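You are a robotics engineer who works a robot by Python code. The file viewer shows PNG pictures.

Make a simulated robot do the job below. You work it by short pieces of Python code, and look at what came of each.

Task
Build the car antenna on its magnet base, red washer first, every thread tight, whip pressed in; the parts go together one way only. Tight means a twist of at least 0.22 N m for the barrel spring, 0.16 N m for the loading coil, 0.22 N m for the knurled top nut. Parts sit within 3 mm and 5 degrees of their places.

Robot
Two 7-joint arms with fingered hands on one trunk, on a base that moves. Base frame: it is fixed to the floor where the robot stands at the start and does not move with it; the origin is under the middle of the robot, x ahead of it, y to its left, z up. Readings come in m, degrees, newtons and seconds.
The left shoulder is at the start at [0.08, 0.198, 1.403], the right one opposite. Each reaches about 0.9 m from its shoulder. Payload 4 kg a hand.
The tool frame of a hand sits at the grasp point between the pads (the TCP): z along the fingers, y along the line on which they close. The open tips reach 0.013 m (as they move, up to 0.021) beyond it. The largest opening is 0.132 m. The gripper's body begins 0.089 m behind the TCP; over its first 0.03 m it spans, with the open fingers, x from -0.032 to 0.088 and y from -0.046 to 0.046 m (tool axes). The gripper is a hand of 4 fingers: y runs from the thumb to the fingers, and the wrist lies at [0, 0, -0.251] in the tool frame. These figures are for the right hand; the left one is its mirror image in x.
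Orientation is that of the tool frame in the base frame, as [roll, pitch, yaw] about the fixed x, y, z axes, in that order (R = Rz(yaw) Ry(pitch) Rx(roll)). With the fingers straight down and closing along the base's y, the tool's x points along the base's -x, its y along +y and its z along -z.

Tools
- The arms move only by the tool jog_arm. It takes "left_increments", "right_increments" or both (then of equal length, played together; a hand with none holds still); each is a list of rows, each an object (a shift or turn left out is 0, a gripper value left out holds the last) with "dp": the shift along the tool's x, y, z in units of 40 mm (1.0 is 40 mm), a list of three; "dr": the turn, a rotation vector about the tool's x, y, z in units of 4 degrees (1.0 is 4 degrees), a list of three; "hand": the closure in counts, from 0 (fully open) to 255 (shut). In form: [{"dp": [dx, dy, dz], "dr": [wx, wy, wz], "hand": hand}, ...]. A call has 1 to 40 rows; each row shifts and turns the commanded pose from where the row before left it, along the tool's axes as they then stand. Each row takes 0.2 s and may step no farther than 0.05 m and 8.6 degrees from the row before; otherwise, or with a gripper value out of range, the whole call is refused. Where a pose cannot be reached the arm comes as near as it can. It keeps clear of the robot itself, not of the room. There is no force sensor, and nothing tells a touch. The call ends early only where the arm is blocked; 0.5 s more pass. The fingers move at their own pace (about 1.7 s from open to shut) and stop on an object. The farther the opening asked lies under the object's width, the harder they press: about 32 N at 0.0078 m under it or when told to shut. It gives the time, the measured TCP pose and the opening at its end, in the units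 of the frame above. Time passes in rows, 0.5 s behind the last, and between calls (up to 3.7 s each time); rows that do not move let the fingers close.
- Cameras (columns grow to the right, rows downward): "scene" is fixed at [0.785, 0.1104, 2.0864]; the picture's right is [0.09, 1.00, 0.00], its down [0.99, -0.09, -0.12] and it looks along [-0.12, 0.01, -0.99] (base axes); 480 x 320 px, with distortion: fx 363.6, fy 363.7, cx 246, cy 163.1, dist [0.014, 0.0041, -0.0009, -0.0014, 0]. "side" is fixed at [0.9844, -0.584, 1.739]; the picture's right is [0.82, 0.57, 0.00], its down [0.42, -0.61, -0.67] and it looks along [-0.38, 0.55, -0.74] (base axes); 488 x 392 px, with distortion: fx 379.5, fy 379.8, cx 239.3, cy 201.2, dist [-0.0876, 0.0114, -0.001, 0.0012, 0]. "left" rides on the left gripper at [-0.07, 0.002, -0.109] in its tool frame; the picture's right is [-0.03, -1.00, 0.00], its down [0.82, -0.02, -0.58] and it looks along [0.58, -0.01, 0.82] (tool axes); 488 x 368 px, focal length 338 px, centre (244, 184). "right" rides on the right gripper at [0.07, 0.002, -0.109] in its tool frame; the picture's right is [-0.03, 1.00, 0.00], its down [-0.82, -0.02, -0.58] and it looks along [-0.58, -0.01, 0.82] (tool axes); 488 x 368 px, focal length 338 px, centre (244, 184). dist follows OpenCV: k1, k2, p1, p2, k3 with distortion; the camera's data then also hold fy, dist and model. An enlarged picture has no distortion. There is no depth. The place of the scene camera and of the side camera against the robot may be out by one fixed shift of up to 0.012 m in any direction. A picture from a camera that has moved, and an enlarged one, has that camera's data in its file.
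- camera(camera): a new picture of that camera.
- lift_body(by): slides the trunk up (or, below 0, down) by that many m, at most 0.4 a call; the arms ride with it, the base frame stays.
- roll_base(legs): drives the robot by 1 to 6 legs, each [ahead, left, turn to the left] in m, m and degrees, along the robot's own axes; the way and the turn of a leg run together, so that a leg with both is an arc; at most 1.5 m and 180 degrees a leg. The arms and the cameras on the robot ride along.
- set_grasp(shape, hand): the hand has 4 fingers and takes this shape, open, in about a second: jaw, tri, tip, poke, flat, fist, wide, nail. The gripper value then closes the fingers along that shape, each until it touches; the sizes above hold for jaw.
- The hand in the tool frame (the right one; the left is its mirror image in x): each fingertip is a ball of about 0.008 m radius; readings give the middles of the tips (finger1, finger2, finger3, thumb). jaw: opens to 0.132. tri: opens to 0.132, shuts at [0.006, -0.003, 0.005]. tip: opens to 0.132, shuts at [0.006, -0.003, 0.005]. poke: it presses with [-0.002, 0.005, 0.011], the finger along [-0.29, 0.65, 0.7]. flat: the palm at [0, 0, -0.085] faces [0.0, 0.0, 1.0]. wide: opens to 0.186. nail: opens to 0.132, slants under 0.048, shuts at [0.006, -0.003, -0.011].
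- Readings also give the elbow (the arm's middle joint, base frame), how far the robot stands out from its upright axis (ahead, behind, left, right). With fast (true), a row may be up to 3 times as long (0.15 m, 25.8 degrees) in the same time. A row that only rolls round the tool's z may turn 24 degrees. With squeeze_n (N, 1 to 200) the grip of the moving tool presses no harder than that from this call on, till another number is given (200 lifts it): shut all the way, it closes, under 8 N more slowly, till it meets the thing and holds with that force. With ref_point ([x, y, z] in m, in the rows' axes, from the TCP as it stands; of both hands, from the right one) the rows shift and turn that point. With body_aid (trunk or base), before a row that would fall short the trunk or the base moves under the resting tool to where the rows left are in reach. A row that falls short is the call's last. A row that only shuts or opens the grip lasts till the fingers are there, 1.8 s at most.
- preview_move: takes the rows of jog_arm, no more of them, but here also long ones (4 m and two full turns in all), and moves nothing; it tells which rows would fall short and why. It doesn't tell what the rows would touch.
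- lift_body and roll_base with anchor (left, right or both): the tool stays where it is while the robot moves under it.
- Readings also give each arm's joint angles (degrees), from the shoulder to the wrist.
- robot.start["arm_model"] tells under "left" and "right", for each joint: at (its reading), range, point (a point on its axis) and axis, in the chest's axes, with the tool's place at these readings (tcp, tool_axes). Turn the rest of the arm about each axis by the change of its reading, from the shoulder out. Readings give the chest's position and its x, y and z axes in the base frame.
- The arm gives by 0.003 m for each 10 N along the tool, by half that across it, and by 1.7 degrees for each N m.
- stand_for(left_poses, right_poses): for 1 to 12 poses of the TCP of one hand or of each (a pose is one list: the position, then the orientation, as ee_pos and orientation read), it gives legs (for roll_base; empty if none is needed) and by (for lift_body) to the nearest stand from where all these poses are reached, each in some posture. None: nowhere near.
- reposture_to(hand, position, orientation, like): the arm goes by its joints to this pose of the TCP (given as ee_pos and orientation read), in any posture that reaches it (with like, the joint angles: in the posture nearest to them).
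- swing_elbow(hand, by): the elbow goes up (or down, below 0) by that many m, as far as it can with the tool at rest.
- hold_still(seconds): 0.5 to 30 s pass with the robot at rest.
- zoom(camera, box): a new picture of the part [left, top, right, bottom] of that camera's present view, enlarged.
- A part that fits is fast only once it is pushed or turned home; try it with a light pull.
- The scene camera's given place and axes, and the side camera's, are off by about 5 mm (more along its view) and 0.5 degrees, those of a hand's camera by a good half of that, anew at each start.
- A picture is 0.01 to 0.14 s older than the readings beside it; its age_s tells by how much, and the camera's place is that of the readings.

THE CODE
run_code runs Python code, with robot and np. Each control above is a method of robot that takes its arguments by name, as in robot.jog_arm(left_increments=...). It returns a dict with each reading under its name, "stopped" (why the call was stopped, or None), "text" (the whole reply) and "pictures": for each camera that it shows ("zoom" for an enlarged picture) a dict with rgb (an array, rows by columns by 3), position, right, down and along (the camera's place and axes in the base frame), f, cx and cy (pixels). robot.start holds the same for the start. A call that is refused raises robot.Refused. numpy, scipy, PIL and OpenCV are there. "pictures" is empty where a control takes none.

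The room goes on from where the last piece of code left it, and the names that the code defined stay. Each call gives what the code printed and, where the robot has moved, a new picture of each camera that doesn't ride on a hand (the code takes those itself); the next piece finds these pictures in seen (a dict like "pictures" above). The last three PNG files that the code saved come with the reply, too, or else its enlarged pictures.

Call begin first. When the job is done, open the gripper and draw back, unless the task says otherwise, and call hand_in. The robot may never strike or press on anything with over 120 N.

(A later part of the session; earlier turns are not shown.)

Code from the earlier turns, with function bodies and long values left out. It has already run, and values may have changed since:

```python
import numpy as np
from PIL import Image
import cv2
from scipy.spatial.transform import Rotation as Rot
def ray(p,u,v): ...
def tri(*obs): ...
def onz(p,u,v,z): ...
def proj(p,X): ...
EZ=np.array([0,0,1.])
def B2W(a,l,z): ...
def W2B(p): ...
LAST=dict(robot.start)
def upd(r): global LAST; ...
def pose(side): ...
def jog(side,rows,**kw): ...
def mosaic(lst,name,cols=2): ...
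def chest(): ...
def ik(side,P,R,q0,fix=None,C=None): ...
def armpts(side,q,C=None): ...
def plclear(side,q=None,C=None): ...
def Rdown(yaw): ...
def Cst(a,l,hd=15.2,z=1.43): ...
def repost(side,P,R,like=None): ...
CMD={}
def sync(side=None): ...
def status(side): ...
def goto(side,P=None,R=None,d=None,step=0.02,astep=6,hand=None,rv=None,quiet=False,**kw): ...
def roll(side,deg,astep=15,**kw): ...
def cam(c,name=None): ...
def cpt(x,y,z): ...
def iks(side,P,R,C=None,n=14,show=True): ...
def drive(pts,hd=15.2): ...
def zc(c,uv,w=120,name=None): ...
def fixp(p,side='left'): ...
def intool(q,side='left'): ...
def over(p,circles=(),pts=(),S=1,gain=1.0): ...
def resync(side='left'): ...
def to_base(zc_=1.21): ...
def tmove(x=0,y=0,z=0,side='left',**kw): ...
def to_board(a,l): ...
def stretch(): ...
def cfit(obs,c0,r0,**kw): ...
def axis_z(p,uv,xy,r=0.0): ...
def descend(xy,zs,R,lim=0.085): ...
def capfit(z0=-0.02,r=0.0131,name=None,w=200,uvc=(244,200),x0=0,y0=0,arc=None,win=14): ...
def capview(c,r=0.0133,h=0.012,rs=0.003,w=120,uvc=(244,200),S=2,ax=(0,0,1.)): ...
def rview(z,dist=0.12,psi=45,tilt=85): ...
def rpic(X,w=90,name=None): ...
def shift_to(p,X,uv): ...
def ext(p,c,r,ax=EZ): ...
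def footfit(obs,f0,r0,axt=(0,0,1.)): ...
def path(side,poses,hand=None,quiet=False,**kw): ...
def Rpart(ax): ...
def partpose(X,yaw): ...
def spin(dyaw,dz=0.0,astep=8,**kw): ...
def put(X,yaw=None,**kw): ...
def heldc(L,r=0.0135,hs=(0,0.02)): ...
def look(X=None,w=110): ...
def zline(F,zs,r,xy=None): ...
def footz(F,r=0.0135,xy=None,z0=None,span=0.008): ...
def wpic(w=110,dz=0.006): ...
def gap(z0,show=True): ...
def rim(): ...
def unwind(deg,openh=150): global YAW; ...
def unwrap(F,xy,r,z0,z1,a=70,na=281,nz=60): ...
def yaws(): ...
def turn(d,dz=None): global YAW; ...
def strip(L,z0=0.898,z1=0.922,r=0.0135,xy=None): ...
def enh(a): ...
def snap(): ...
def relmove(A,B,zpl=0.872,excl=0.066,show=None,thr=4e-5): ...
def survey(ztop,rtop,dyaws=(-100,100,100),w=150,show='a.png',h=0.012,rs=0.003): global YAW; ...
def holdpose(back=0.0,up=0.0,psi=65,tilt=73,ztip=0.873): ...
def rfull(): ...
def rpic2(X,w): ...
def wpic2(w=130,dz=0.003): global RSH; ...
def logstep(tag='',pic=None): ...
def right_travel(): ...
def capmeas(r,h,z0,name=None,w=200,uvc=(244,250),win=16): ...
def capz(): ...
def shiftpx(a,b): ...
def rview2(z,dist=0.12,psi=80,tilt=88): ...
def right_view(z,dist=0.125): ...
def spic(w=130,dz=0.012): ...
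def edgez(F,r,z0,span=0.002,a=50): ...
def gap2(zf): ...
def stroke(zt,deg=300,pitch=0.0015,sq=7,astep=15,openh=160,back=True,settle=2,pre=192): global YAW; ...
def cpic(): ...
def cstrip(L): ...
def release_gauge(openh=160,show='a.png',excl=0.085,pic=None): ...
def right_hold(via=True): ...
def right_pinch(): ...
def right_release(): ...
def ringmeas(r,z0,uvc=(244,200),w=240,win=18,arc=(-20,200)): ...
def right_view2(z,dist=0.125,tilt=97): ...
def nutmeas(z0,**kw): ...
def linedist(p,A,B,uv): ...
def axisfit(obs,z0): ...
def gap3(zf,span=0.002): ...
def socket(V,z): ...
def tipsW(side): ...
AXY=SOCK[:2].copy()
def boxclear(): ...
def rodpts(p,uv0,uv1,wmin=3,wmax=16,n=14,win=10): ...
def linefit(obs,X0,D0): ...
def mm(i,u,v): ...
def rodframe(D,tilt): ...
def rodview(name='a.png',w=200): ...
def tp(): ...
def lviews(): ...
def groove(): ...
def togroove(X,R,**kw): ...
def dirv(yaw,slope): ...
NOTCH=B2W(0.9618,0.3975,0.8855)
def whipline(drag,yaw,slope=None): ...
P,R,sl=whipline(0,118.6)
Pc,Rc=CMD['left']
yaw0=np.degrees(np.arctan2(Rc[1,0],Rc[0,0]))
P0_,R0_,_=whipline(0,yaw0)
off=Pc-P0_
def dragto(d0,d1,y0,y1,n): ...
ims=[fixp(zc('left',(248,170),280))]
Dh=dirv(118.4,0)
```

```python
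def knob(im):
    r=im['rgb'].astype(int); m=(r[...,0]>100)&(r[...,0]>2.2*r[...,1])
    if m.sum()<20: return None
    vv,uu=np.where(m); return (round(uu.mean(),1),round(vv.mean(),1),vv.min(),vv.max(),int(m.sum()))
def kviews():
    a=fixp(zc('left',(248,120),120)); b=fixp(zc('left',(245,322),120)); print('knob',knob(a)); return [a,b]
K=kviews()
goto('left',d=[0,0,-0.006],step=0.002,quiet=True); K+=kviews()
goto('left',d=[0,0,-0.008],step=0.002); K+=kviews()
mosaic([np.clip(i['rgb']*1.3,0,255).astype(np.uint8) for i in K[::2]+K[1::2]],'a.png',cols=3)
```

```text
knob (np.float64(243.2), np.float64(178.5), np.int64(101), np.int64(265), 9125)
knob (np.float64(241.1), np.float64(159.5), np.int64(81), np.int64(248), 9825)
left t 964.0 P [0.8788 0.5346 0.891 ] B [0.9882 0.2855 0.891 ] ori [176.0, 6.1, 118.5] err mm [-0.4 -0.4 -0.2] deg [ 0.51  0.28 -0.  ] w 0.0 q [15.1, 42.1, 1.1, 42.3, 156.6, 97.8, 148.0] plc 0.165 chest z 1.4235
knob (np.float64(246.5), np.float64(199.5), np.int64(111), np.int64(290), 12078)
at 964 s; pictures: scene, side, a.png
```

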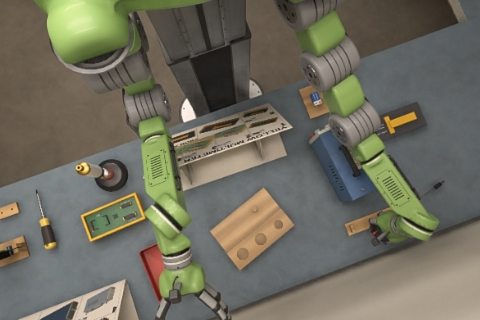

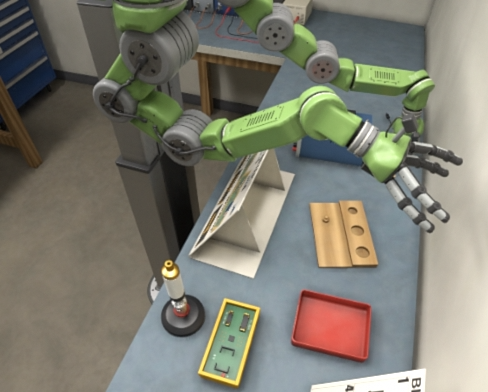

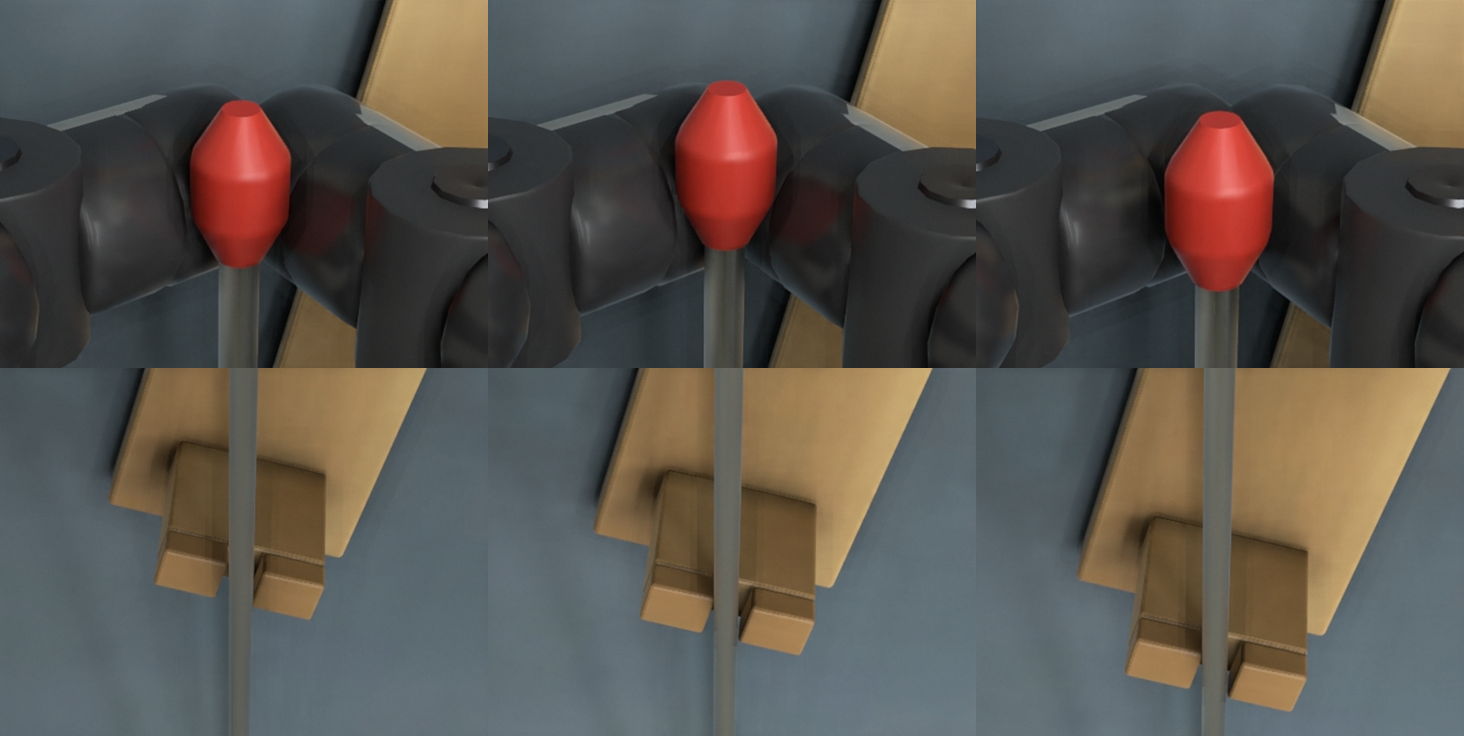

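```python
GA=np.array([-0.018,0,-0.0065])
def gA(): P,R=CMD['left']; return P+R@GA
def toA(X,R,**kw): return goto('left',X-R@GA,R,**kw)
def natural(d):
    sl=np.degrees(np.arcsin(0.01985/(0.196-d))); D=dirv(118.4,sl); return NOTCH-D*(0.291-0.211+d),sl
X67,_=natural(0.067); print(W2B(gA()),W2B(X67)); lat=gA()-X67; lat-=Dh*np.dot(lat,Dh); lat[2]=0; print(lat)
toA(gA()+Dh*0.004,rodframe(dirv(118.4,10),4),step=0.003,astep=2,quiet=True)
toA(gA()*[1,1,0]+EZ*(X67[2]+0.005),CMD['left'][1],step=0.003,quiet=True); K=kviews()
X,sl=natural(0.092); toA(X+lat+EZ*0.005,rodframe(dirv(118.4,sl+2),4),step=0.004,astep=1); K+=kviews(); print(boxclear())
goto('left',d=[0,0,-0.014],step=0.002); K+=kviews()
mosaic([np.clip(i['rgb']*1.3,0,255).astype(np.uint8) for i in K[::2]+K[1::2]],'a.png',cols=3)
```

```text
[0.9922 0.269  0.8997] [0.995  0.2561 0.9081]
[0.0002 0.0001 0.    ]
knob (np.float64(254.6), np.float64(111.7), np.int64(32), np.int64(201), 10866)
left t 969.3 P [0.8963 0.5015 0.9125] B [0.9964 0.249  0.9125] ori [175.9, 13.1, 118.5] err mm [-0.9 -0.2 -0.5] deg [-0.04 -0.13  0.12] w 0.0 q [14.5, 40.2, 3.4, 45.4, 161.3, 102.5, 146.8] plc 0.16 chest z 1.4235
knob (np.float64(251.4), np.float64(127.1), np.int64(44), np.int64(215), 11879)
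0.098
left t 971.0 P [0.8969 0.5032 0.9002] B [0.9975 0.2504 0.9002] ori [175.9, 13.1, 118.5] err mm [-0.3  1.5  1.2] deg [-0.04 -0.13  0.12] w 0.0 q [14.5, 41.4, 1.6, 43.3, 162.9, 99.0, 147.8] plc 0.162 chest z 1.4235
knob (np.float64(242.3), np.float64(154.5), np.int64(61), np.int64(252), 14979)
at 971 s; pictures: scene, side, a.png
```

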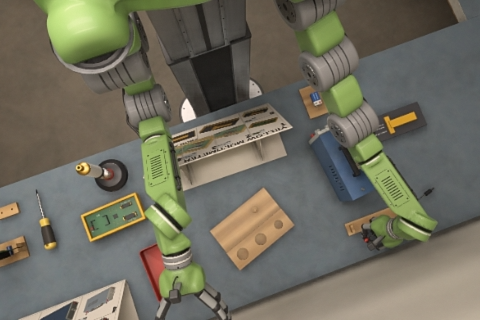

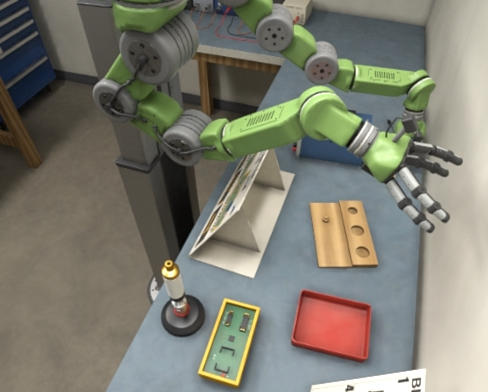

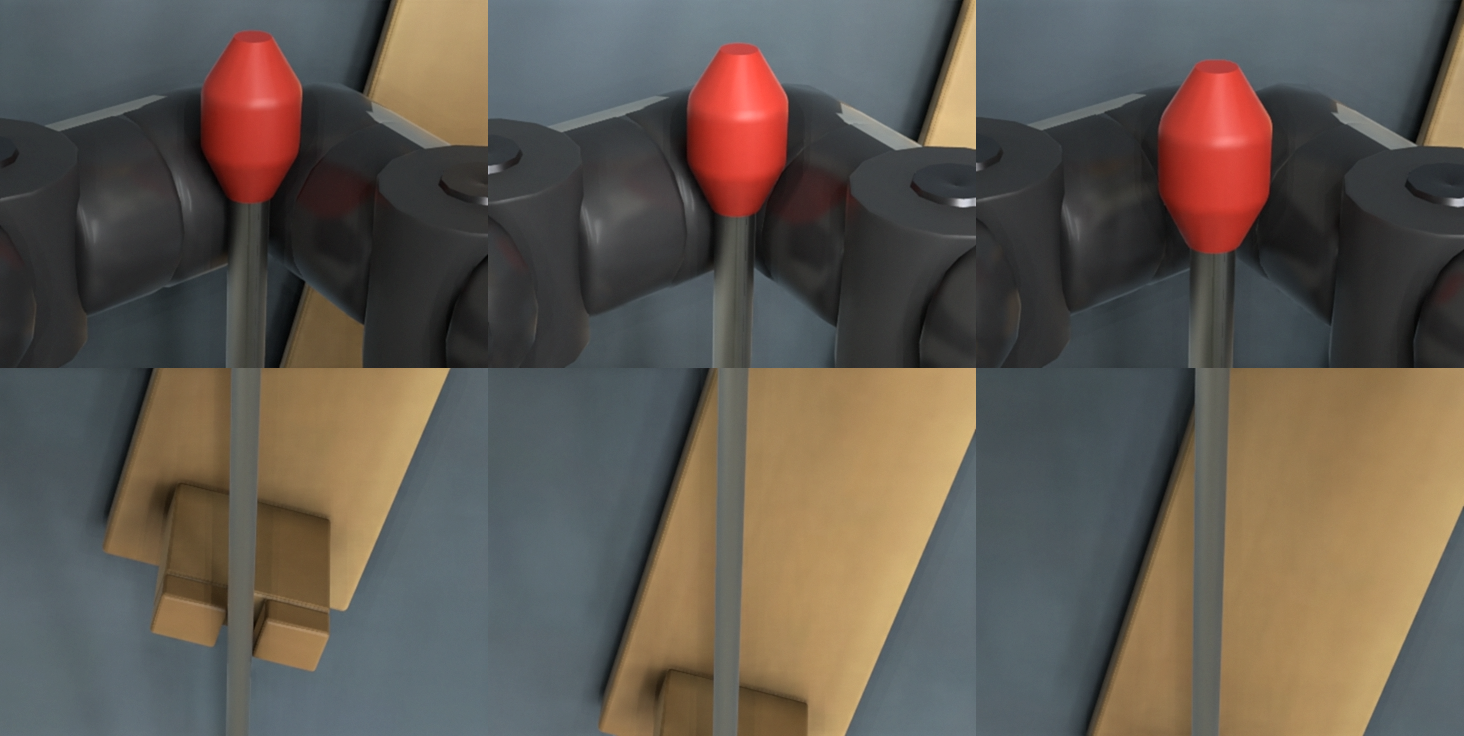

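```python
A=zc('scene',(420,200),60); Bp=zc('side',(395,120),70); Lz=fixp(zc('left',(245,340),70))
mosaic([A['rgb'],Bp['rgb'],np.clip(Lz['rgb']*1.3,0,255).astype(np.uint8)],'a.png',cols=3)
def ferr(A):
    g=A['rgb'].astype(float).mean(2); m=(g<45).astype(np.uint8); n,lb,st,ce=cv2.connectedComponentsWithStats(m)
    return [(np.round(ce[i],1),st[i,4],W2B(onz(A,*ce[i],0.872)+np.array([-0.009,0.003,0])).round(4)) for i in range(1,n) if 300<st[i,4]<4000]
print(ferr(A))
```

```text
[(array([165.2,  78.6]), np.int32(964), array([0.915 , 0.4399, 0.872 ])), (array([303.4,  98.2]), np.int32(2048), array([0.9424, 0.4906, 0.872 ])), (array([112.9, 309.2]), np.int32(683), array([0.995 , 0.3821, 0.872 ]))]
at 973 s; pictures: a.png
```

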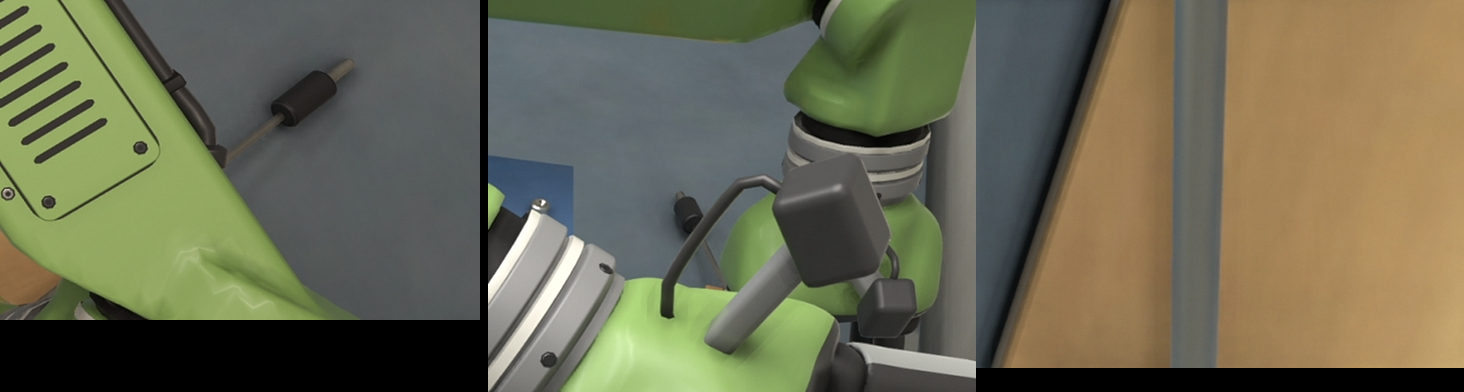

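```python
def Rw(yaw,pitch,tilt=0,about=None):
    R=Rot.from_euler('z',yaw,degrees=True).as_matrix()@Rot.from_euler('y',pitch,degrees=True).as_matrix()@np.diag([1.,-1,-1])
    ax=R[:,0] if about is None else about
    return Rot.from_rotvec(-np.radians(tilt)*ax).as_matrix()@R
print(np.abs(Rw(118,11,4)-rodframe(dirv(118,11),4)).max())
D=dirv(118.4,11); X=NOTCH-D*0.143
print(W2B(X))
cp,cR=chest()
for da,dz in [(0,0),(0,-0.035),(0.035,0)]:
    C=(cp+B2W(da,0,dz),cR)
    for tl in (0,8,15):
        for fl in (0,1):
            R=Rw(118.4,39,tl,D); R=R@np.diag([-1,-1,1]) if fl else R
            o=iks('left',X,R,C=C,n=20,show=False)
            print(da,dz,tl,fl,[np.round(q).tolist() for m,q in o[:2]])
```

```text
2.220446049250313e-16
[0.9939 0.2608 0.9128]
0 0 0 0 []
0 0 0 1 []
0 0 8 0 [[26.0, 46.0, 3.0, 25.0, 69.0, -94.0, 4.0], [26.0, 48.0, -4.0, 32.0, 70.0, -96.0, 6.0]]
0 0 8 1 [[26.0, 50.0, 11.0, 3.0, -163.0, 86.0, -55.0], [26.0, 51.0, 11.0, 2.0, -162.0, 85.0, -55.0]]
0 0 15 0 [[27.0, 31.0, 18.0, 30.0, 70.0, -92.0, 2.0], [27.0, 37.0, 1.0, 45.0, 71.0, -95.0, 6.0]]
0 0 15 1 [[27.0, 30.0, 28.0, 16.0, -162.0, 88.0, -54.0], [27.0, 30.0, 24.0, 22.0, -163.0, 89.0, -53.0]]
0 -0.035 0 0 []
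0 -0.035 0 1 []
0 -0.035 8 0 [[26.0, 39.0, 9.0, 36.0, 73.0, -105.0, 16.0], [26.0, 38.0, 13.0, 32.0, 72.0, -104.0, 14.0]]
0 -0.035 8 1 [[26.0, 47.0, -9.0, 49.0, 74.0, -107.0, -162.0], [26.0, 50.0, -15.0, 52.0, 74.0, -107.0, -162.0]]
0 -0.035 15 0 [[27.0, 30.0, 14.0, 45.0, 73.0, -101.0, 13.0], [27.0, 29.0, 17.0, 42.0, 73.0, -101.0, 12.0]]
0 -0.035 15 1 [[27.0, 40.0, -10.0, 61.0, 74.0, -104.0, -164.0], [27.0, 38.0, -5.0, 58.0, 74.0, -104.0, -164.0]]
0.035 0 0 0 [[27.0, 44.0, 5.0, 25.0, 71.0, -105.0, 13.0], [27.0, 44.0, 7.0, 23.0, 71.0, -104.0, 13.0]]
0.035 0 0 1 [[27.0, 50.0, -9.0, 37.0, 72.0, -107.0, -164.0], [27.0, 44.0, 13.0, 13.0, 69.0, -100.0, -172.0]]
0.035 0 8 0 [[28.0, 27.0, 23.0, 29.0, 71.0, -102.0, 10.0], [28.0, 27.0, 27.0, 25.0, 71.0, -100.0, 9.0]]
0.035 0 8 1 [[28.0, 39.0, -9.0, 55.0, 74.0, -107.0, -164.0], [28.0, 33.0, 7.0, 45.0, 73.0, -106.0, -165.0]]
0.035 0 15 0 [[28.0, 21.0, 19.0, 45.0, 73.0, -100.0, 9.0], [28.0, 22.0, 16.0, 47.0, 73.0, -101.0, 10.0]]
0.035 0 15 1 [[28.0, 34.0, -11.0, 65.0, 74.0, -103.0, -167.0], [28.0, 41.0, -23.0, 70.0, 74.0, -103.0, -168.0]]
at 973 s; pictures: none, as the robot has not moved
```

```python
jog('left',[{'hand':190}])
goto('left',d=-CMD['left'][1][:,2]*0.06,step=0.008)
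V=[]
for (y,l) in [(80,0.262),(135,0.255)]:
    goto('left',B2W(0.985,l,0.975),Rdown(y),step=0.015,astep=6); print(boxclear(),plclear('left'),LAST['stands out'])
    V.append(fixp(cam('left')))
    V.append(fixp(zc('left',proj(V[-1],NOTCH-D*0.16),150)))
mosaic([cv2.resize(np.clip(v['rgb']*1.3,0,255).astype(np.uint8),None,fx=1.5,fy=1.5,interpolation=cv2.INTER_CUBIC) for v in V],'a.png',cols=2)
```

```text
left t 978.2 P [0.8868 0.5122 0.9571] B [0.9901 0.2618 0.9571] ori [175.9, 13.1, 118.4] err mm [-0.3  0.6 -0.2] deg [-0.04 -0.13  0.02] w 0.0327 q [15.8, 35.6, 10.1, 52.2, 155.1, 115.0, 141.3] plc 0.159 chest z 1.4235
left t 980.0 P [0.8826 0.5106 0.9745] B [0.9856 0.2613 0.9745] ori [179.8, -0.2, 79.8] err mm [ 0.8 -0.5 -0.5] deg [ 0.16 -0.23 -0.2 ] w 0.0327 q [10.2, 36.8, 15.4, 46.7, 137.9, 122.0, 102.6] plc 0.157 chest z 1.4235
0.134 0.15736923505248707 [0.706, 0.275, 0.357, 0.336]
left t 982.3 P [0.884  0.5048 0.9754] B [0.9854 0.2554 0.9754] ori [-180.0, -0.1, 134.9] err mm [0.3 0.5 0.4] deg [ 0.07  0.07 -0.1 ] w 0.0327 q [9.5, 38.9, 10.4, 50.4, 136.8, 123.8, 157.3] plc 0.154 chest z 1.4235
0.131 0.15434805792326245 [0.706, 0.275, 0.35, 0.336]
at 982 s; pictures: scene, side, a.png
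```

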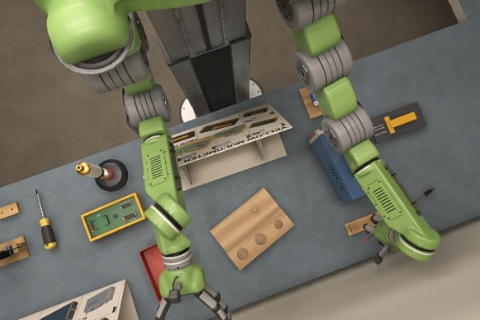

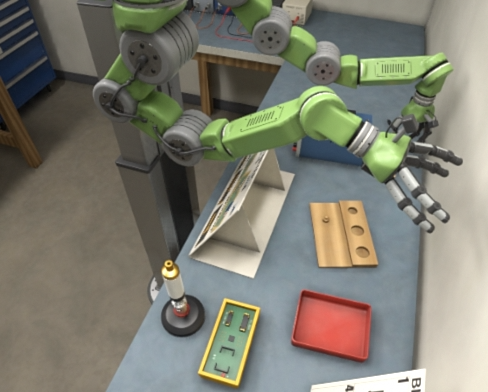

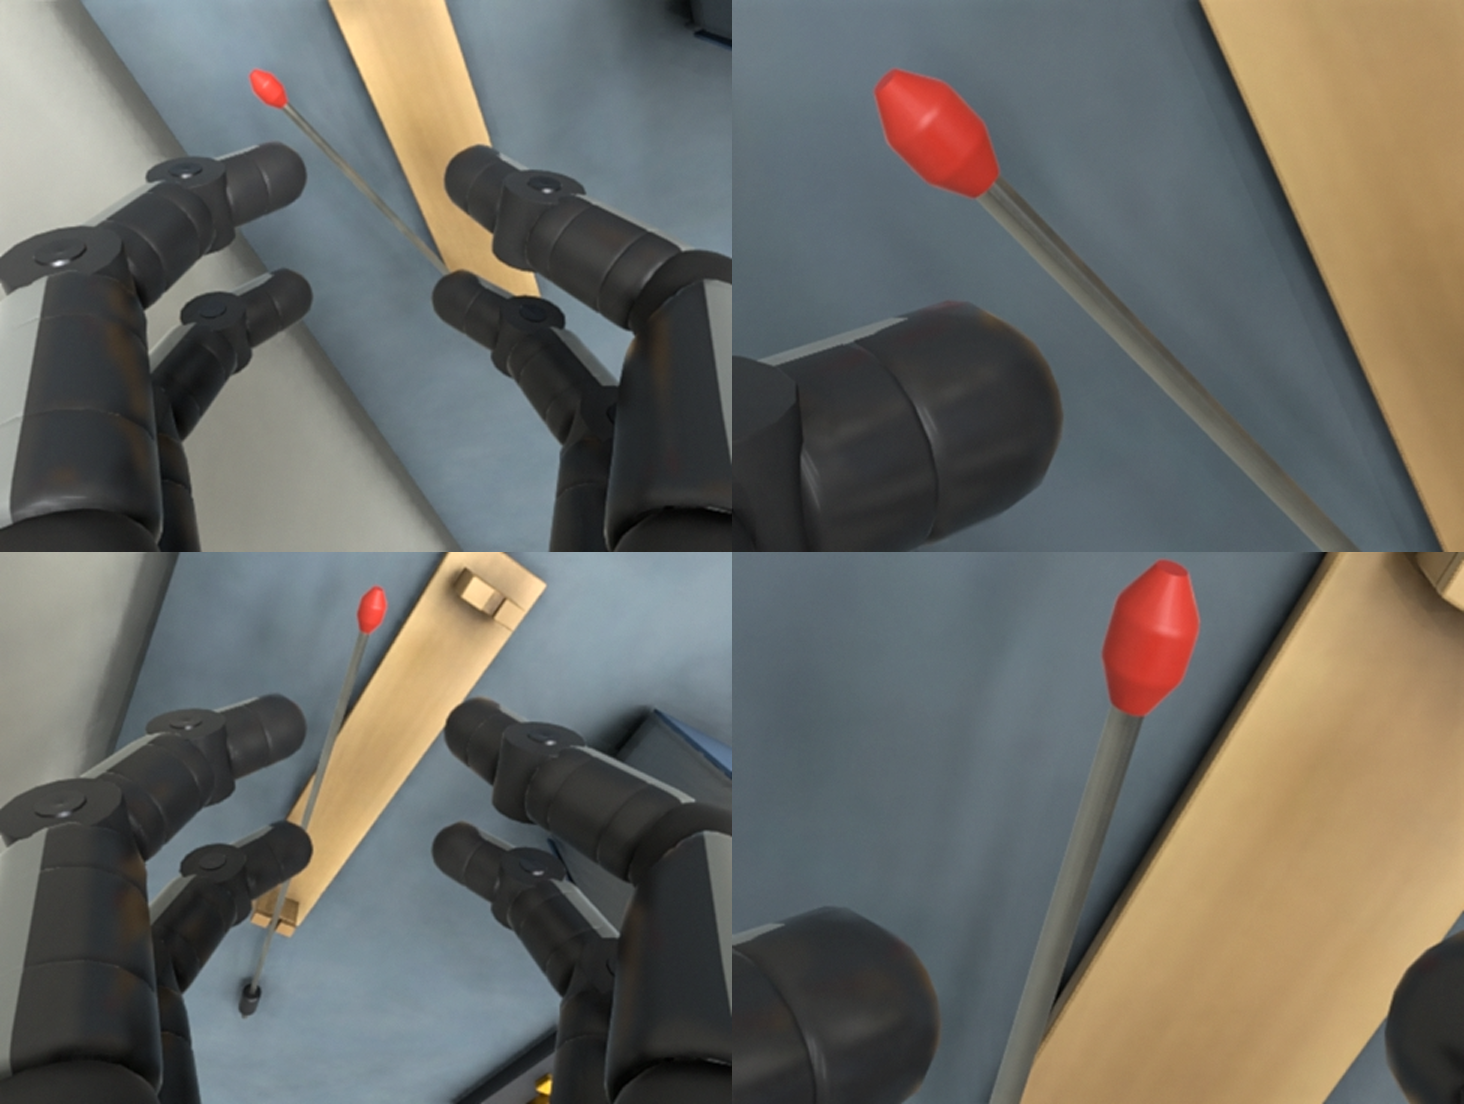

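```python
TIP,res=tri((V[1],*mm(1,886,81)),(V[3],*mm(3,1174,568))); print('tip',W2B(TIP).round(4),res)
NECK,res=tri((V[1],*mm(1,986,183)),(V[3],*mm(3,1128,708))); print('neck',W2B(NECK).round(4),res)
ROOT=onz(V[2],*mm(2,252,992),0.8706); print('root',W2B(ROOT).round(4))
D=(ROOT-NECK); print('len',np.linalg.norm(D)); D/=np.linalg.norm(D); print('yaw',np.degrees(np.arctan2(D[1],D[0])),'slope',np.degrees(np.arcsin(-D[2])),'at post',W2B(NECK+D*(0.3975-W2B(NECK)[1])/W2B(D)[1]))
print('wall',W2B(onz(V[0],*mm(0,300,330),0.8593)))
resync(); goto('left',B2W(0.965,0.28,1.08),Rdown(118),step=0.02); goto('left',B2W(0.94,0.30,1.19),step=0.02); print(boxclear(),plclear('left'))
drive([(0.05,-0.035)]); resync(); status('left')
Pn=cpt(0.56,0.27,1.20); Rn=Rw(118.4,42,8,dirv(118.4,11))
o=iks('left',Pn,Rn,n=20)
```

```text
tip [1.0049 0.2183 0.9244] [0.0005 0.0005]
neck [1.0019 0.231  0.9216] [0.0007 0.0007]
root [0.9404 0.4809 0.8706]
len 0.26235940151815335
yaw 119.00779063791758 slope 11.208829672535922 at post [0.9609 0.3975 0.8876]
wall [1.0749 0.362  0.8593]
left t 984.0 P [0.8585 0.5223 1.08  ] B [0.9654 0.2789 1.08  ] ori [179.5, -0.2, 118.3] err mm [ 0.7 -0.9  0. ] deg [ 0.41 -0.35  0.3 ] w 0.0328 q [12.2, 30.6, 33.3, 50.6, 117.2, 151.0, 118.3] plc 0.172 chest z 1.4235
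left t 985.7 P [0.8291 0.5354 1.1894] B [0.9405 0.2993 1.1894] ori [179.7, -0.2, 118.4] err mm [ 0.6 -0.6 -0.6] deg [ 0.32 -0.17  0.4 ] w 0.0328 q [15.0, 26.1, 71.1, 19.3, 112.5, 156.4, 111.0] plc 0.217 chest z 1.4328
0.256 0.21733322628175736
at [ 0.046 -0.034 14.885] [0.0527, -0.0215, 14.9] t 988.4
left t 988.4 P [0.5371 0.4531 1.1926] B [0.6371 0.2964 1.1926] ori [179.7, -0.2, 117.8] err mm [ 0.1  0.6 -0.2] deg [0.01 0.02 0.01] w 0.0328 q [15.0, 26.5, 71.4, 18.6, 112.2, 156.7, 110.3] plc 0.326 chest z 1.434
   15 [  29.    4.   78.   35.  108. -149.   64.]
   9 [  29.    7.   68.   46.  115. -155.   73.]
   8 [  29.    3.   87.   22.  101. -141.   55.]
   6 [  29.    8.   65.   49.  117. -158.   77.]
at 988 s; pictures: scene, side
```

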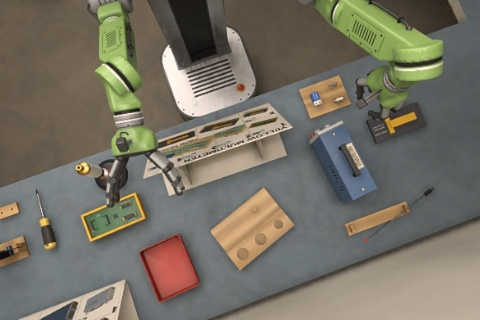

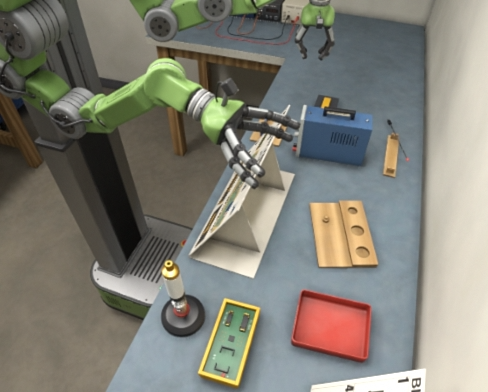

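```python
D=dirv(119,11.4)
def chain(name,poses,C,q0):
    q=np.array(q0,float); print(name)
    for P,R in poses:
        q,e=ik('left',P,R,q,C=C,fix=[(1,q[1],0.002),(2,q[2],0.002)]); 
        pts=np.array([W2B(x) for x in armpts('left',q,C)])
        print('  ',W2B(P).round(3),np.round(q),round(e,2),'elbow',pts[3].round(2),'wrist',pts[5].round(2),'plc',round(plclear('left',q,C),2))
    return q
Xp=NECK+D*0.024
C=Cst(0.365,-0.035,15.2,1.43)
q=chain('pick',[(Xp,Rw(119,42.4,8,D))]+[(B2W(a,l,z),Rw(119,p,t,D)) for a,l,z,p,t in [(0.985,0.255,0.98,40,8),(0.96,0.26,1.1,40,5),(0.93,0.26,1.2,40,0),(0.93,0.22,1.27,40,0)]],C,[26,37,1,45,71,-95,6])
S=np.array([AXY[0],AXY[1],1.1036])
for st in [(-0.04,-0.62),(-0.04,-0.70)]:
  for yw in (145,160):
    C=Cst(*st,15.2,1.43)
    chain(f'insert {st} {yw}',[(S-dirv(yw,sl)*0.28+EZ*h,Rw(yw,sl+28)) for sl,h in [(20,0.07),(45,0.03),(65,0.01),(78,0),(90,-0.01)]],C,q)
```

```text
pick
   [0.996 0.254 0.917] [ 27.  42.   3.  30.  73. -98.   6.] 0.0 elbow [0.67 0.28 1.21] wrist [0.93 0.41 1.1 ] plc 0.21
   [0.985 0.255 0.98 ] [  27.   36.   -0.   60.   81. -118.   29.] 0.0 elbow [0.64 0.26 1.18] wrist [0.92 0.4  1.17] plc 0.18
   [0.96 0.26 1.1 ] [  29.   37.    0.   79.  110. -154.   70.] 0.0 elbow [0.65 0.27 1.19] wrist [0.9  0.41 1.29] plc 0.19
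   [0.93 0.26 1.2 ] [  30.   18.   70.   26.  119. -164.   79.] 0.0 elbow [0.64 0.27 1.3 ] wrist [0.89 0.42 1.39] plc 0.22
   [0.93 0.22 1.27] [  26.   20.   86.   12.  120. -164.   85.] 0.0 elbow [0.63 0.25 1.35] wrist [0.89 0.38 1.46] plc 0.22
insert (-0.04, -0.62) 145
   [ 0.69  -0.685  1.269] [-13.  34.  73.   2.  53. -83.  76.] 0.0 elbow [ 0.28 -0.48  1.37] wrist [ 0.57 -0.54  1.44] plc 0.37
   [ 0.648 -0.635  1.332] [ -3.   9.  62.  58.  72. -84.  77.] 0.0 elbow [ 0.23 -0.43  1.24] wrist [ 0.49 -0.45  1.41] plc 0.32
   [ 0.597 -0.573  1.367] [  6.  -4.  56.  78.  90. -74.  64.] 0.0 elbow [ 0.18 -0.41  1.19] wrist [ 0.44 -0.38  1.35] plc 0.29
   [ 0.559 -0.527  1.377] [ 12. -11.  52.  85. 107. -69.  51.] 0.0 elbow [ 0.14 -0.4   1.16] wrist [ 0.4  -0.34  1.31] plc 0.27
   [ 0.521 -0.482  1.374] [ 18. -17.  49.  86. 127. -70.  36.] 0.0 elbow [ 0.11 -0.4   1.15] wrist [ 0.38 -0.31  1.26] plc 0.26
insert (-0.04, -0.62) 160
   [ 0.736 -0.634  1.269] [-11.  37.  68.   2.  41. -76.  85.] 0.0 elbow [ 0.29 -0.47  1.38] wrist [ 0.58 -0.53  1.44] plc 0.36
   [ 0.683 -0.597  1.332] [ -5.  10.  56.  65.  54. -77.  87.] 0.0 elbow [ 0.24 -0.44  1.23] wrist [ 0.49 -0.46  1.41] plc 0.32
   [ 0.618 -0.551  1.367] [  3.  -4.  48.  90.  67. -62.  73.] 0.0 elbow [ 0.17 -0.42  1.17] wrist [ 0.41 -0.41  1.35] plc 0.3
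   [ 0.569 -0.516  1.377] [  8. -13.  43. 100.  83. -52.  55.] 0.0 elbow [ 0.12 -0.41  1.14] wrist [ 0.37 -0.38  1.31] plc 0.29
   [ 0.521 -0.482  1.374] [ 13. -20.  39. 103. 110. -48.  30.] 0.0 elbow [ 0.07 -0.42  1.13] wrist [ 0.34 -0.35  1.26] plc 0.29
insert (-0.04, -0.7) 145
   [ 0.69  -0.685  1.269] [ -4.  30.  77.   2.  60. -89.  71.] 0.0 elbow [ 0.27 -0.52  1.37] wrist [ 0.57 -0.54  1.44] plc 0.37
   [ 0.648 -0.635  1.332] [  7.   6.  69.  51.  82. -90.  72.] 0.0 elbow [ 0.23 -0.48  1.26] wrist [ 0.49 -0.45  1.41] plc 0.33
   [ 0.597 -0.573  1.367] [ 17.  -5.  63.  67. 103. -83.  61.] 0.0 elbow [ 0.18 -0.46  1.21] wrist [ 0.44 -0.38  1.35] plc 0.29
   [ 0.559 -0.527  1.377] [ 24. -11.  60.  72. 119. -81.  50.] 0.0 elbow [ 0.15 -0.45  1.18] wrist [ 0.4  -0.34  1.31] plc 0.27
   [ 0.521 -0.482  1.374] [ 29. -15.  58.  70. 137. -84.  41.] 0.0 elbow [ 0.12 -0.46  1.17] wrist [ 0.38 -0.31  1.26] plc 0.26
insert (-0.04, -0.7) 160
   [ 0.736 -0.634  1.269] [ -3.  34.  72.   2.  49. -80.  79.] 0.0 elbow [ 0.28 -0.51  1.37] wrist [ 0.58 -0.53  1.44] plc 0.36
   [ 0.683 -0.597  1.332] [  6.   8.  61.  61.  65. -81.  80.] 0.0 elbow [ 0.23 -0.48  1.24] wrist [ 0.49 -0.46  1.41] plc 0.32
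   [ 0.618 -0.551  1.367] [ 14.  -5.  54.  83.  82. -69.  67.] 0.0 elbow [ 0.17 -0.47  1.18] wrist [ 0.41 -0.41  1.35] plc 0.3
   [ 0.569 -0.516  1.377] [ 21. -13.  49.  91.  99. -63.  52.] 0.0 elbow [ 0.12 -0.47  1.15] wrist [ 0.37 -0.38  1.31] plc 0.29
   [ 0.521 -0.482  1.374] [ 26. -19.  46.  93. 121. -62.  34.] 0.0 elbow [ 0.09 -0.48  1.14] wrist [ 0.34 -0.35  1.26] plc 0.29
at 988 s; pictures: none, as the robot has not moved
```

```python
Pn=cpt(0.59,0.26,1.20); Rn=Rw(135,45)
q,e=ik('left',Pn,Rn,[26,15,65,40,95,-135,70],fix=[(1,15,0.01)]); print(np.round(q),e)
r=repost('left',Pn,Rn,q); print(r['stopped']); sync('left'); status('left'); status('right')
up=1.433-LAST['chest position'][2]
if up>0.006: upd(robot.lift_body(by=float(up),anchor='both'))
resync(); print(LAST['stands out'],LAST['chest position'])
```

```text
[  27.   15.   47.   65.  111. -149.   91.] 1.2939236806393437e-12
None
left t 995.5 P [0.5566 0.3819 1.2058] B [0.6373 0.2226 1.2058] ori [-179.7, 45.2, 135.2] err mm [0. 0. 0.] deg [0. 0. 0.] w 0.0329 q [27.5, 11.1, 59.9, 55.0, 110.4, -148.0, 89.0] plc 0.326 chest z 1.42
right t 995.5 P [ 0.7273 -0.1022  1.2786] B [ 0.6751 -0.2893  1.2786] ori [-179.5, -71.9, 4.5] err mm [ 0.7 -0.1 -0.9] deg [-0.06 -0.    0.01] w 0.1314 q [2.2, -42.1, 93.0, 72.9, 7.3, -61.1, 114.7] plc 0.241 chest z 1.42
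[0.666, 0.275, 0.475, 0.335] [0.0554, -0.0214, 1.4275]
at 996 s; pictures: scene, side
```

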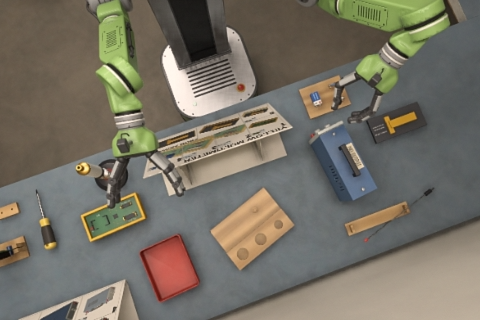

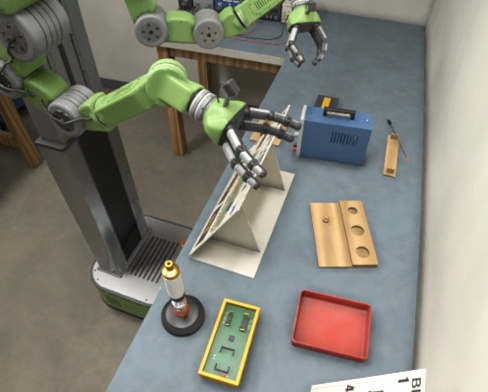

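```python
ok=drive([(0.362,-0.035)]); resync(); print(LAST['stands out'],plclear('right'))
RW=Rw(119,42.4,8,D); Xp=NECK+D*0.024; PW=Xp-RW[:,2]*0.005
ok=ok and goto('left',B2W(0.965,0.27,1.08),Rw(125,43,5,D),step=0.02,astep=4); print(boxclear(),plclear('left'),LAST['stands out'])
ok=ok and goto('left',PW+EZ*0.06+D*0.015-B2W(0.01,0,0),RW,step=0.015,astep=3); print(boxclear(),plclear('left'),plclear('right'),LAST['stands out'])
p=fixp(cam('left')); Image.fromarray(over(p,[],[TIP,NECK,Xp,NECK+D*0.08,NOTCH],2,1.2)).save('a.png')
```

```text
at [ 0.366 -0.034 15.047] [0.3567, 0.0596, 15.0] t 999.5
[0.668, 0.275, 0.475, 0.335] 0.1280835930983433
left t 1002.1 P [0.8612 0.5127 1.0821] B [0.9655 0.269  1.0821] ori [173.4, 43.1, 121.7] err mm [ 0.8 -0.9  2.1] deg [0.18 0.2  0.23] w 0.0329 q [30.8, 19.4, 36.2, 52.6, 95.7, -134.5, 52.6] plc 0.188 chest z 1.4278
0.143 0.18837121378162078 [0.666, 0.275, 0.521, 0.335]
left t 1004.0 P [0.8751 0.5207 0.9774] B [0.981  0.273  0.9774] ori [169.3, 41.9, 113.4] err mm [-0.8  1.7 -0.1] deg [ 0.14 -0.03  0.02] w 0.0329 q [29.9, 30.3, 16.7, 44.0, 81.7, -116.0, 23.4] plc 0.191 chest z 1.4278
0.108 0.19129639465722004 0.12951189705277832 [0.671, 0.275, 0.516, 0.335]
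at 1004 s; pictures: scene, side, a.png
```

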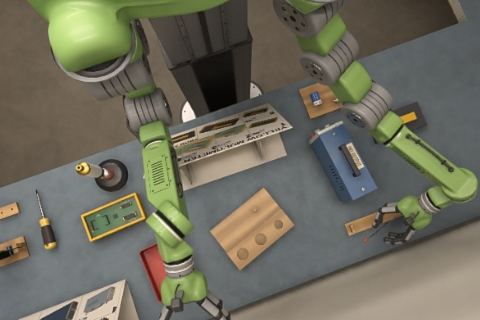

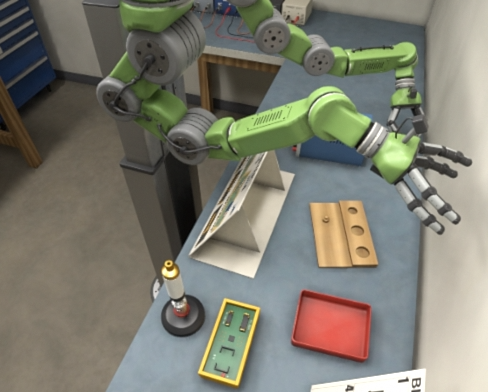

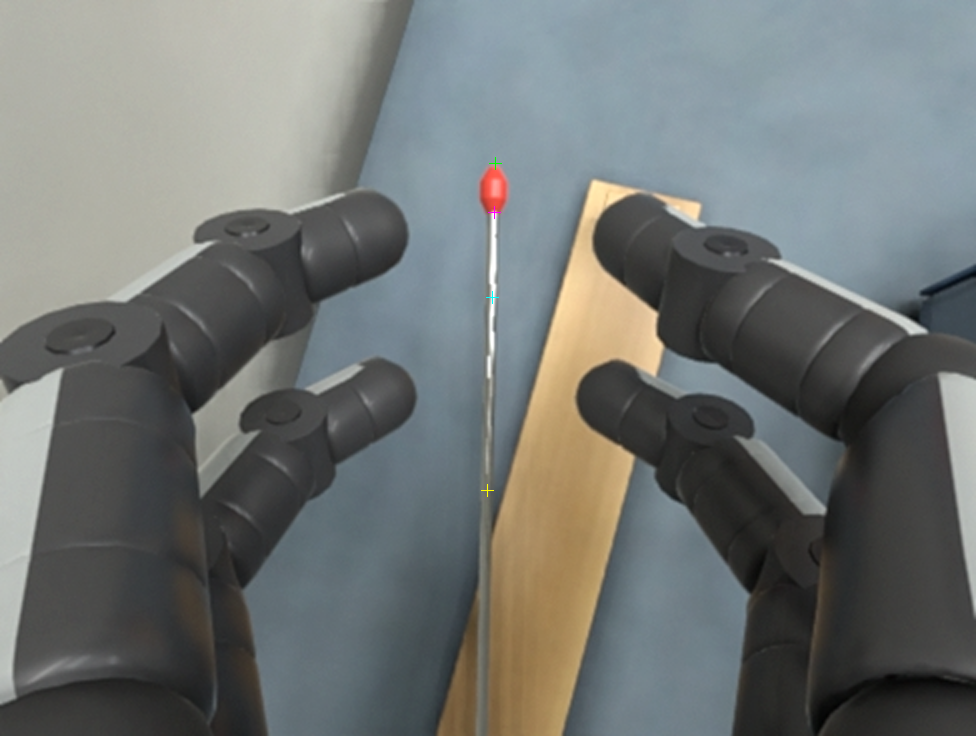

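```python
goto('left',PW+EZ*0.02-B2W(0.003,0,0),RW,step=0.008,quiet=True)
goto('left',PW,RW,step=0.004); print('err in tool',RW.T@(pose('left')[0]-PW)*1000,boxclear(),LAST['stands out'])
def weaveview(name='a.png',th=31):
    p=fixp(zc('left',(248,170),300)); t=intool(p); d=np.array([np.cos(np.radians(th)),0,-np.sin(np.radians(th))]); c=np.array([0,0,0.005])
    u=rodpts(t,proj(t,c-d*0.018),proj(t,c+d*0.05),11,20,n=8,win=14)
    out=[]
    for a,b,w in u:
        o,r=ray(t,a,b); n=np.array([d[2],0,-d[0]]); X=o+r*np.dot(c-o,n)/np.dot(r,n); out.append([np.dot(X-c,d)*1000,X[1]*1000,w*np.dot(X-o,t['along'])/t['f']*1000])
    print(np.round(out,2).T)
    Image.fromarray(over(t,[],list(np.array(LAST['left_fingertips']))+[c,c-d*0.024],2,1.3)).save(name); return np.array(out)
o=weaveview()
```

```text
left t 1007.0 P [0.8915 0.5102 0.9208] B [0.9941 0.2586 0.9208] ori [169.1, 42.0, 113.3] err mm [-1.2  1.4  0.3] deg [ 0.11 -0.21  0.05] w 0.0329 q [27.9, 39.6, 4.7, 34.1, 74.6, -101.0, 8.8] plc 0.2 chest z 1.4278
err in tool [ 1.1162 -0.2818 -1.4777] 0.095 [0.684, 0.275, 0.505, 0.335]
[[-18.    -8.61   0.89  10.49  20.21  30.02  39.98  50.02]
 [  0.9    0.9    0.91   0.46   0.46   0.43  -4.    -2.87]
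 [  2.64   2.65   2.67   3.23   3.37   3.45   4.9    3.24]]
at 1007 s; pictures: scene, side, a.png
```

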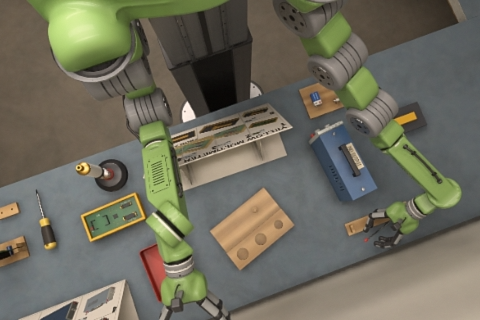

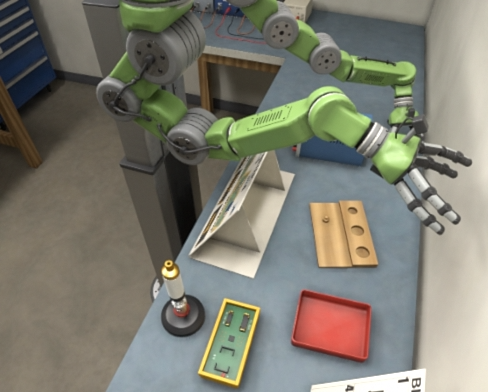

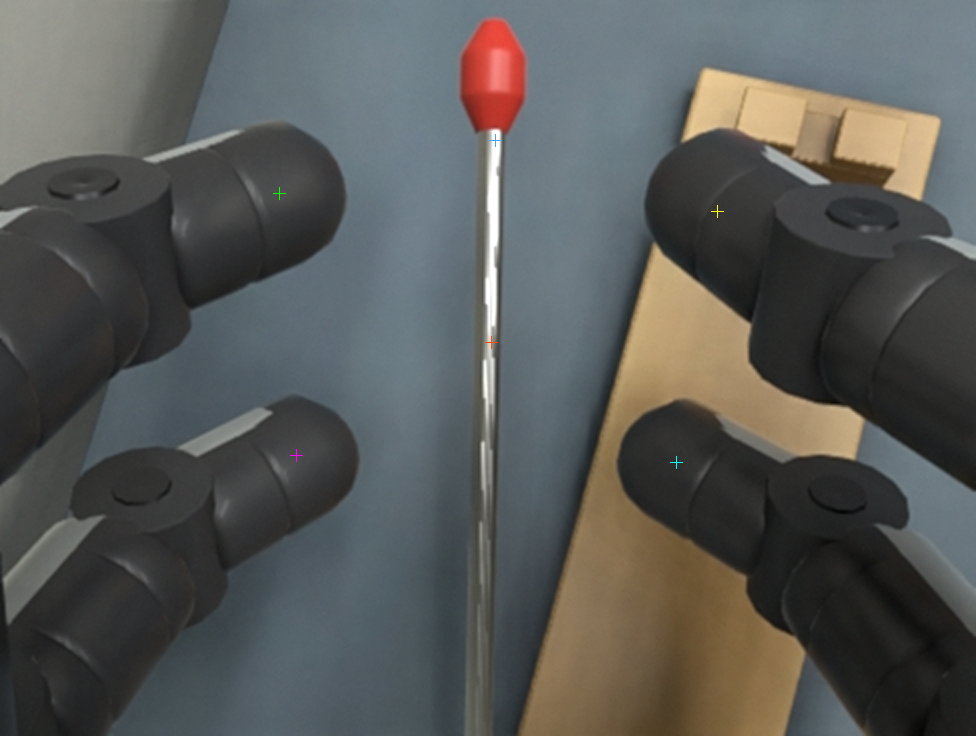

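```python
goto('left',d=-D*0.003+RW[:,1]*0.0004,quiet=True)
jog('left',[{'hand':228}],squeeze_n=8); jog('left',[{'hand':255}]+[{}]*2); print(tp()); status('left')
a=fixp(zc('left',(248,170),300)); b=zc('scene',(400,215),130)
mosaic([cv2.resize(np.clip(a['rgb']*1.3,0,255).astype(np.uint8),None,fx=1.5,fy=1.5,interpolation=cv2.INTER_CUBIC),b['rgb']],'a.png')
```

```text
(0.0, [[4.6, 5.7], [7.6, 4.7], [-3.3, 5.2], [-5.7, 4.5]])
left t 1010.2 P [0.8936 0.5066 0.9216] B [0.9952 0.2546 0.9216] ori [169.2, 41.8, 113.5] err mm [-0.9  0.2  0.4] deg [ 0.27 -0.06  0.18] w 0.0 q [27.5, 39.3, 5.0, 34.4, 74.5, -101.0, 9.3] plc 0.198 chest z 1.4278
at 1010 s; pictures: scene, side, a.png
```

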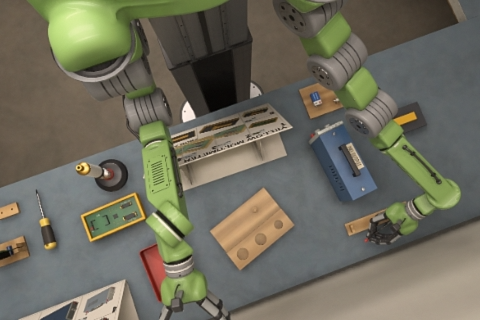

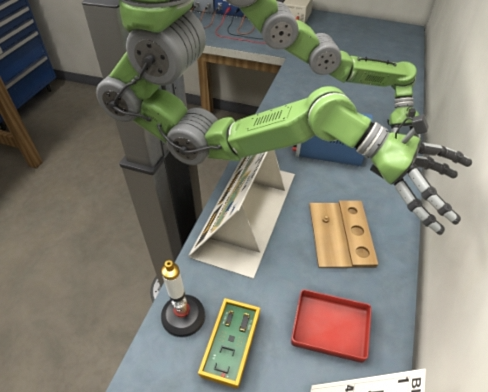

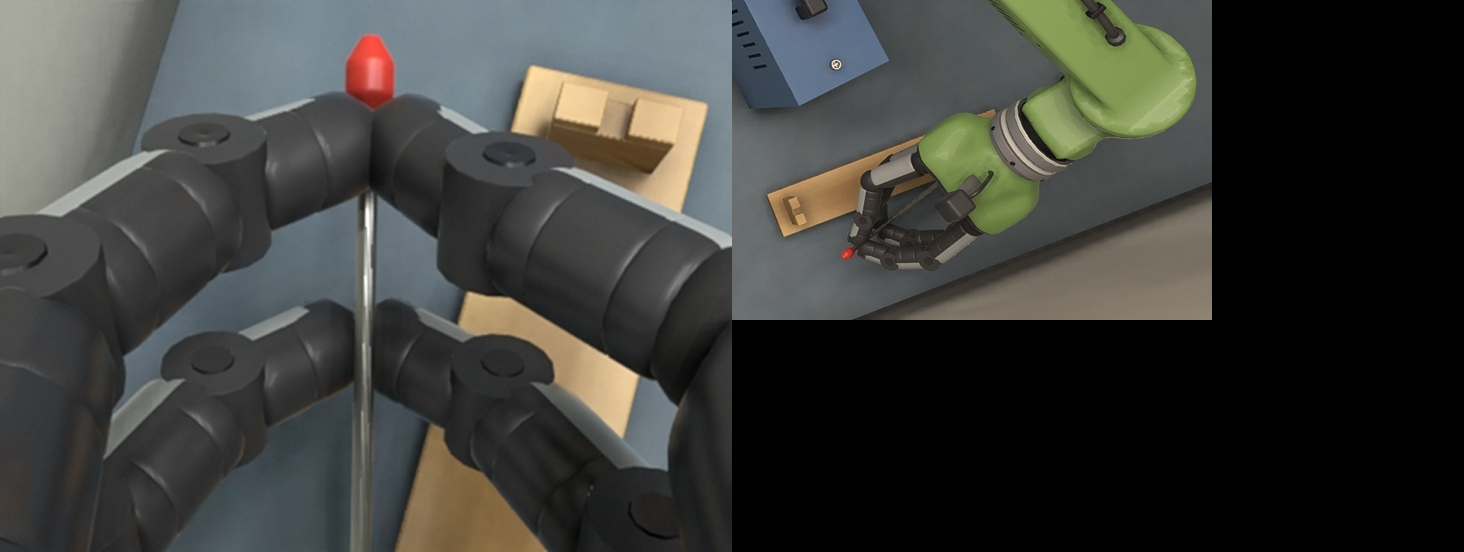

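```python
ims=[]
def wv(): return fixp(zc('left',(248,160),260))
for k in range(3):
    goto('left',d=[0,0,0.015],step=0.003,quiet=True); a=wv(); ims.append(a); print(tp(),knob(a))
ims.append(zc('side',(400,135),100)); ims.append(zc('scene',(410,205),130)); ims.append(cam('left'))
mosaic([np.clip(i['rgb']*1.2,0,255).astype(np.uint8) for i in ims],'a.png',cols=3)
```

```text
(0.0, [[4.6, 5.7], [4.9, 4.2], [-3.1, 4.5], [-5.7, 4.5]]) (np.float64(249.1), np.float64(43.3), np.int64(20), np.int64(66), 1091)
(0.0, [[3.4, 5.2], [4.9, 4.2], [-3.1, 4.5], [-4.8, 5.0]]) (np.float64(258.6), np.float64(52.2), np.int64(38), np.int64(68), 644)
(0.0, [[3.0, 5.9], [4.2, 3.7], [-1.7, 5.2], [-4.8, 5.0]]) (np.float64(257.1), np.float64(46.9), np.int64(28), np.int64(67), 865)
at 1015 s; pictures: scene, side, a.png
```

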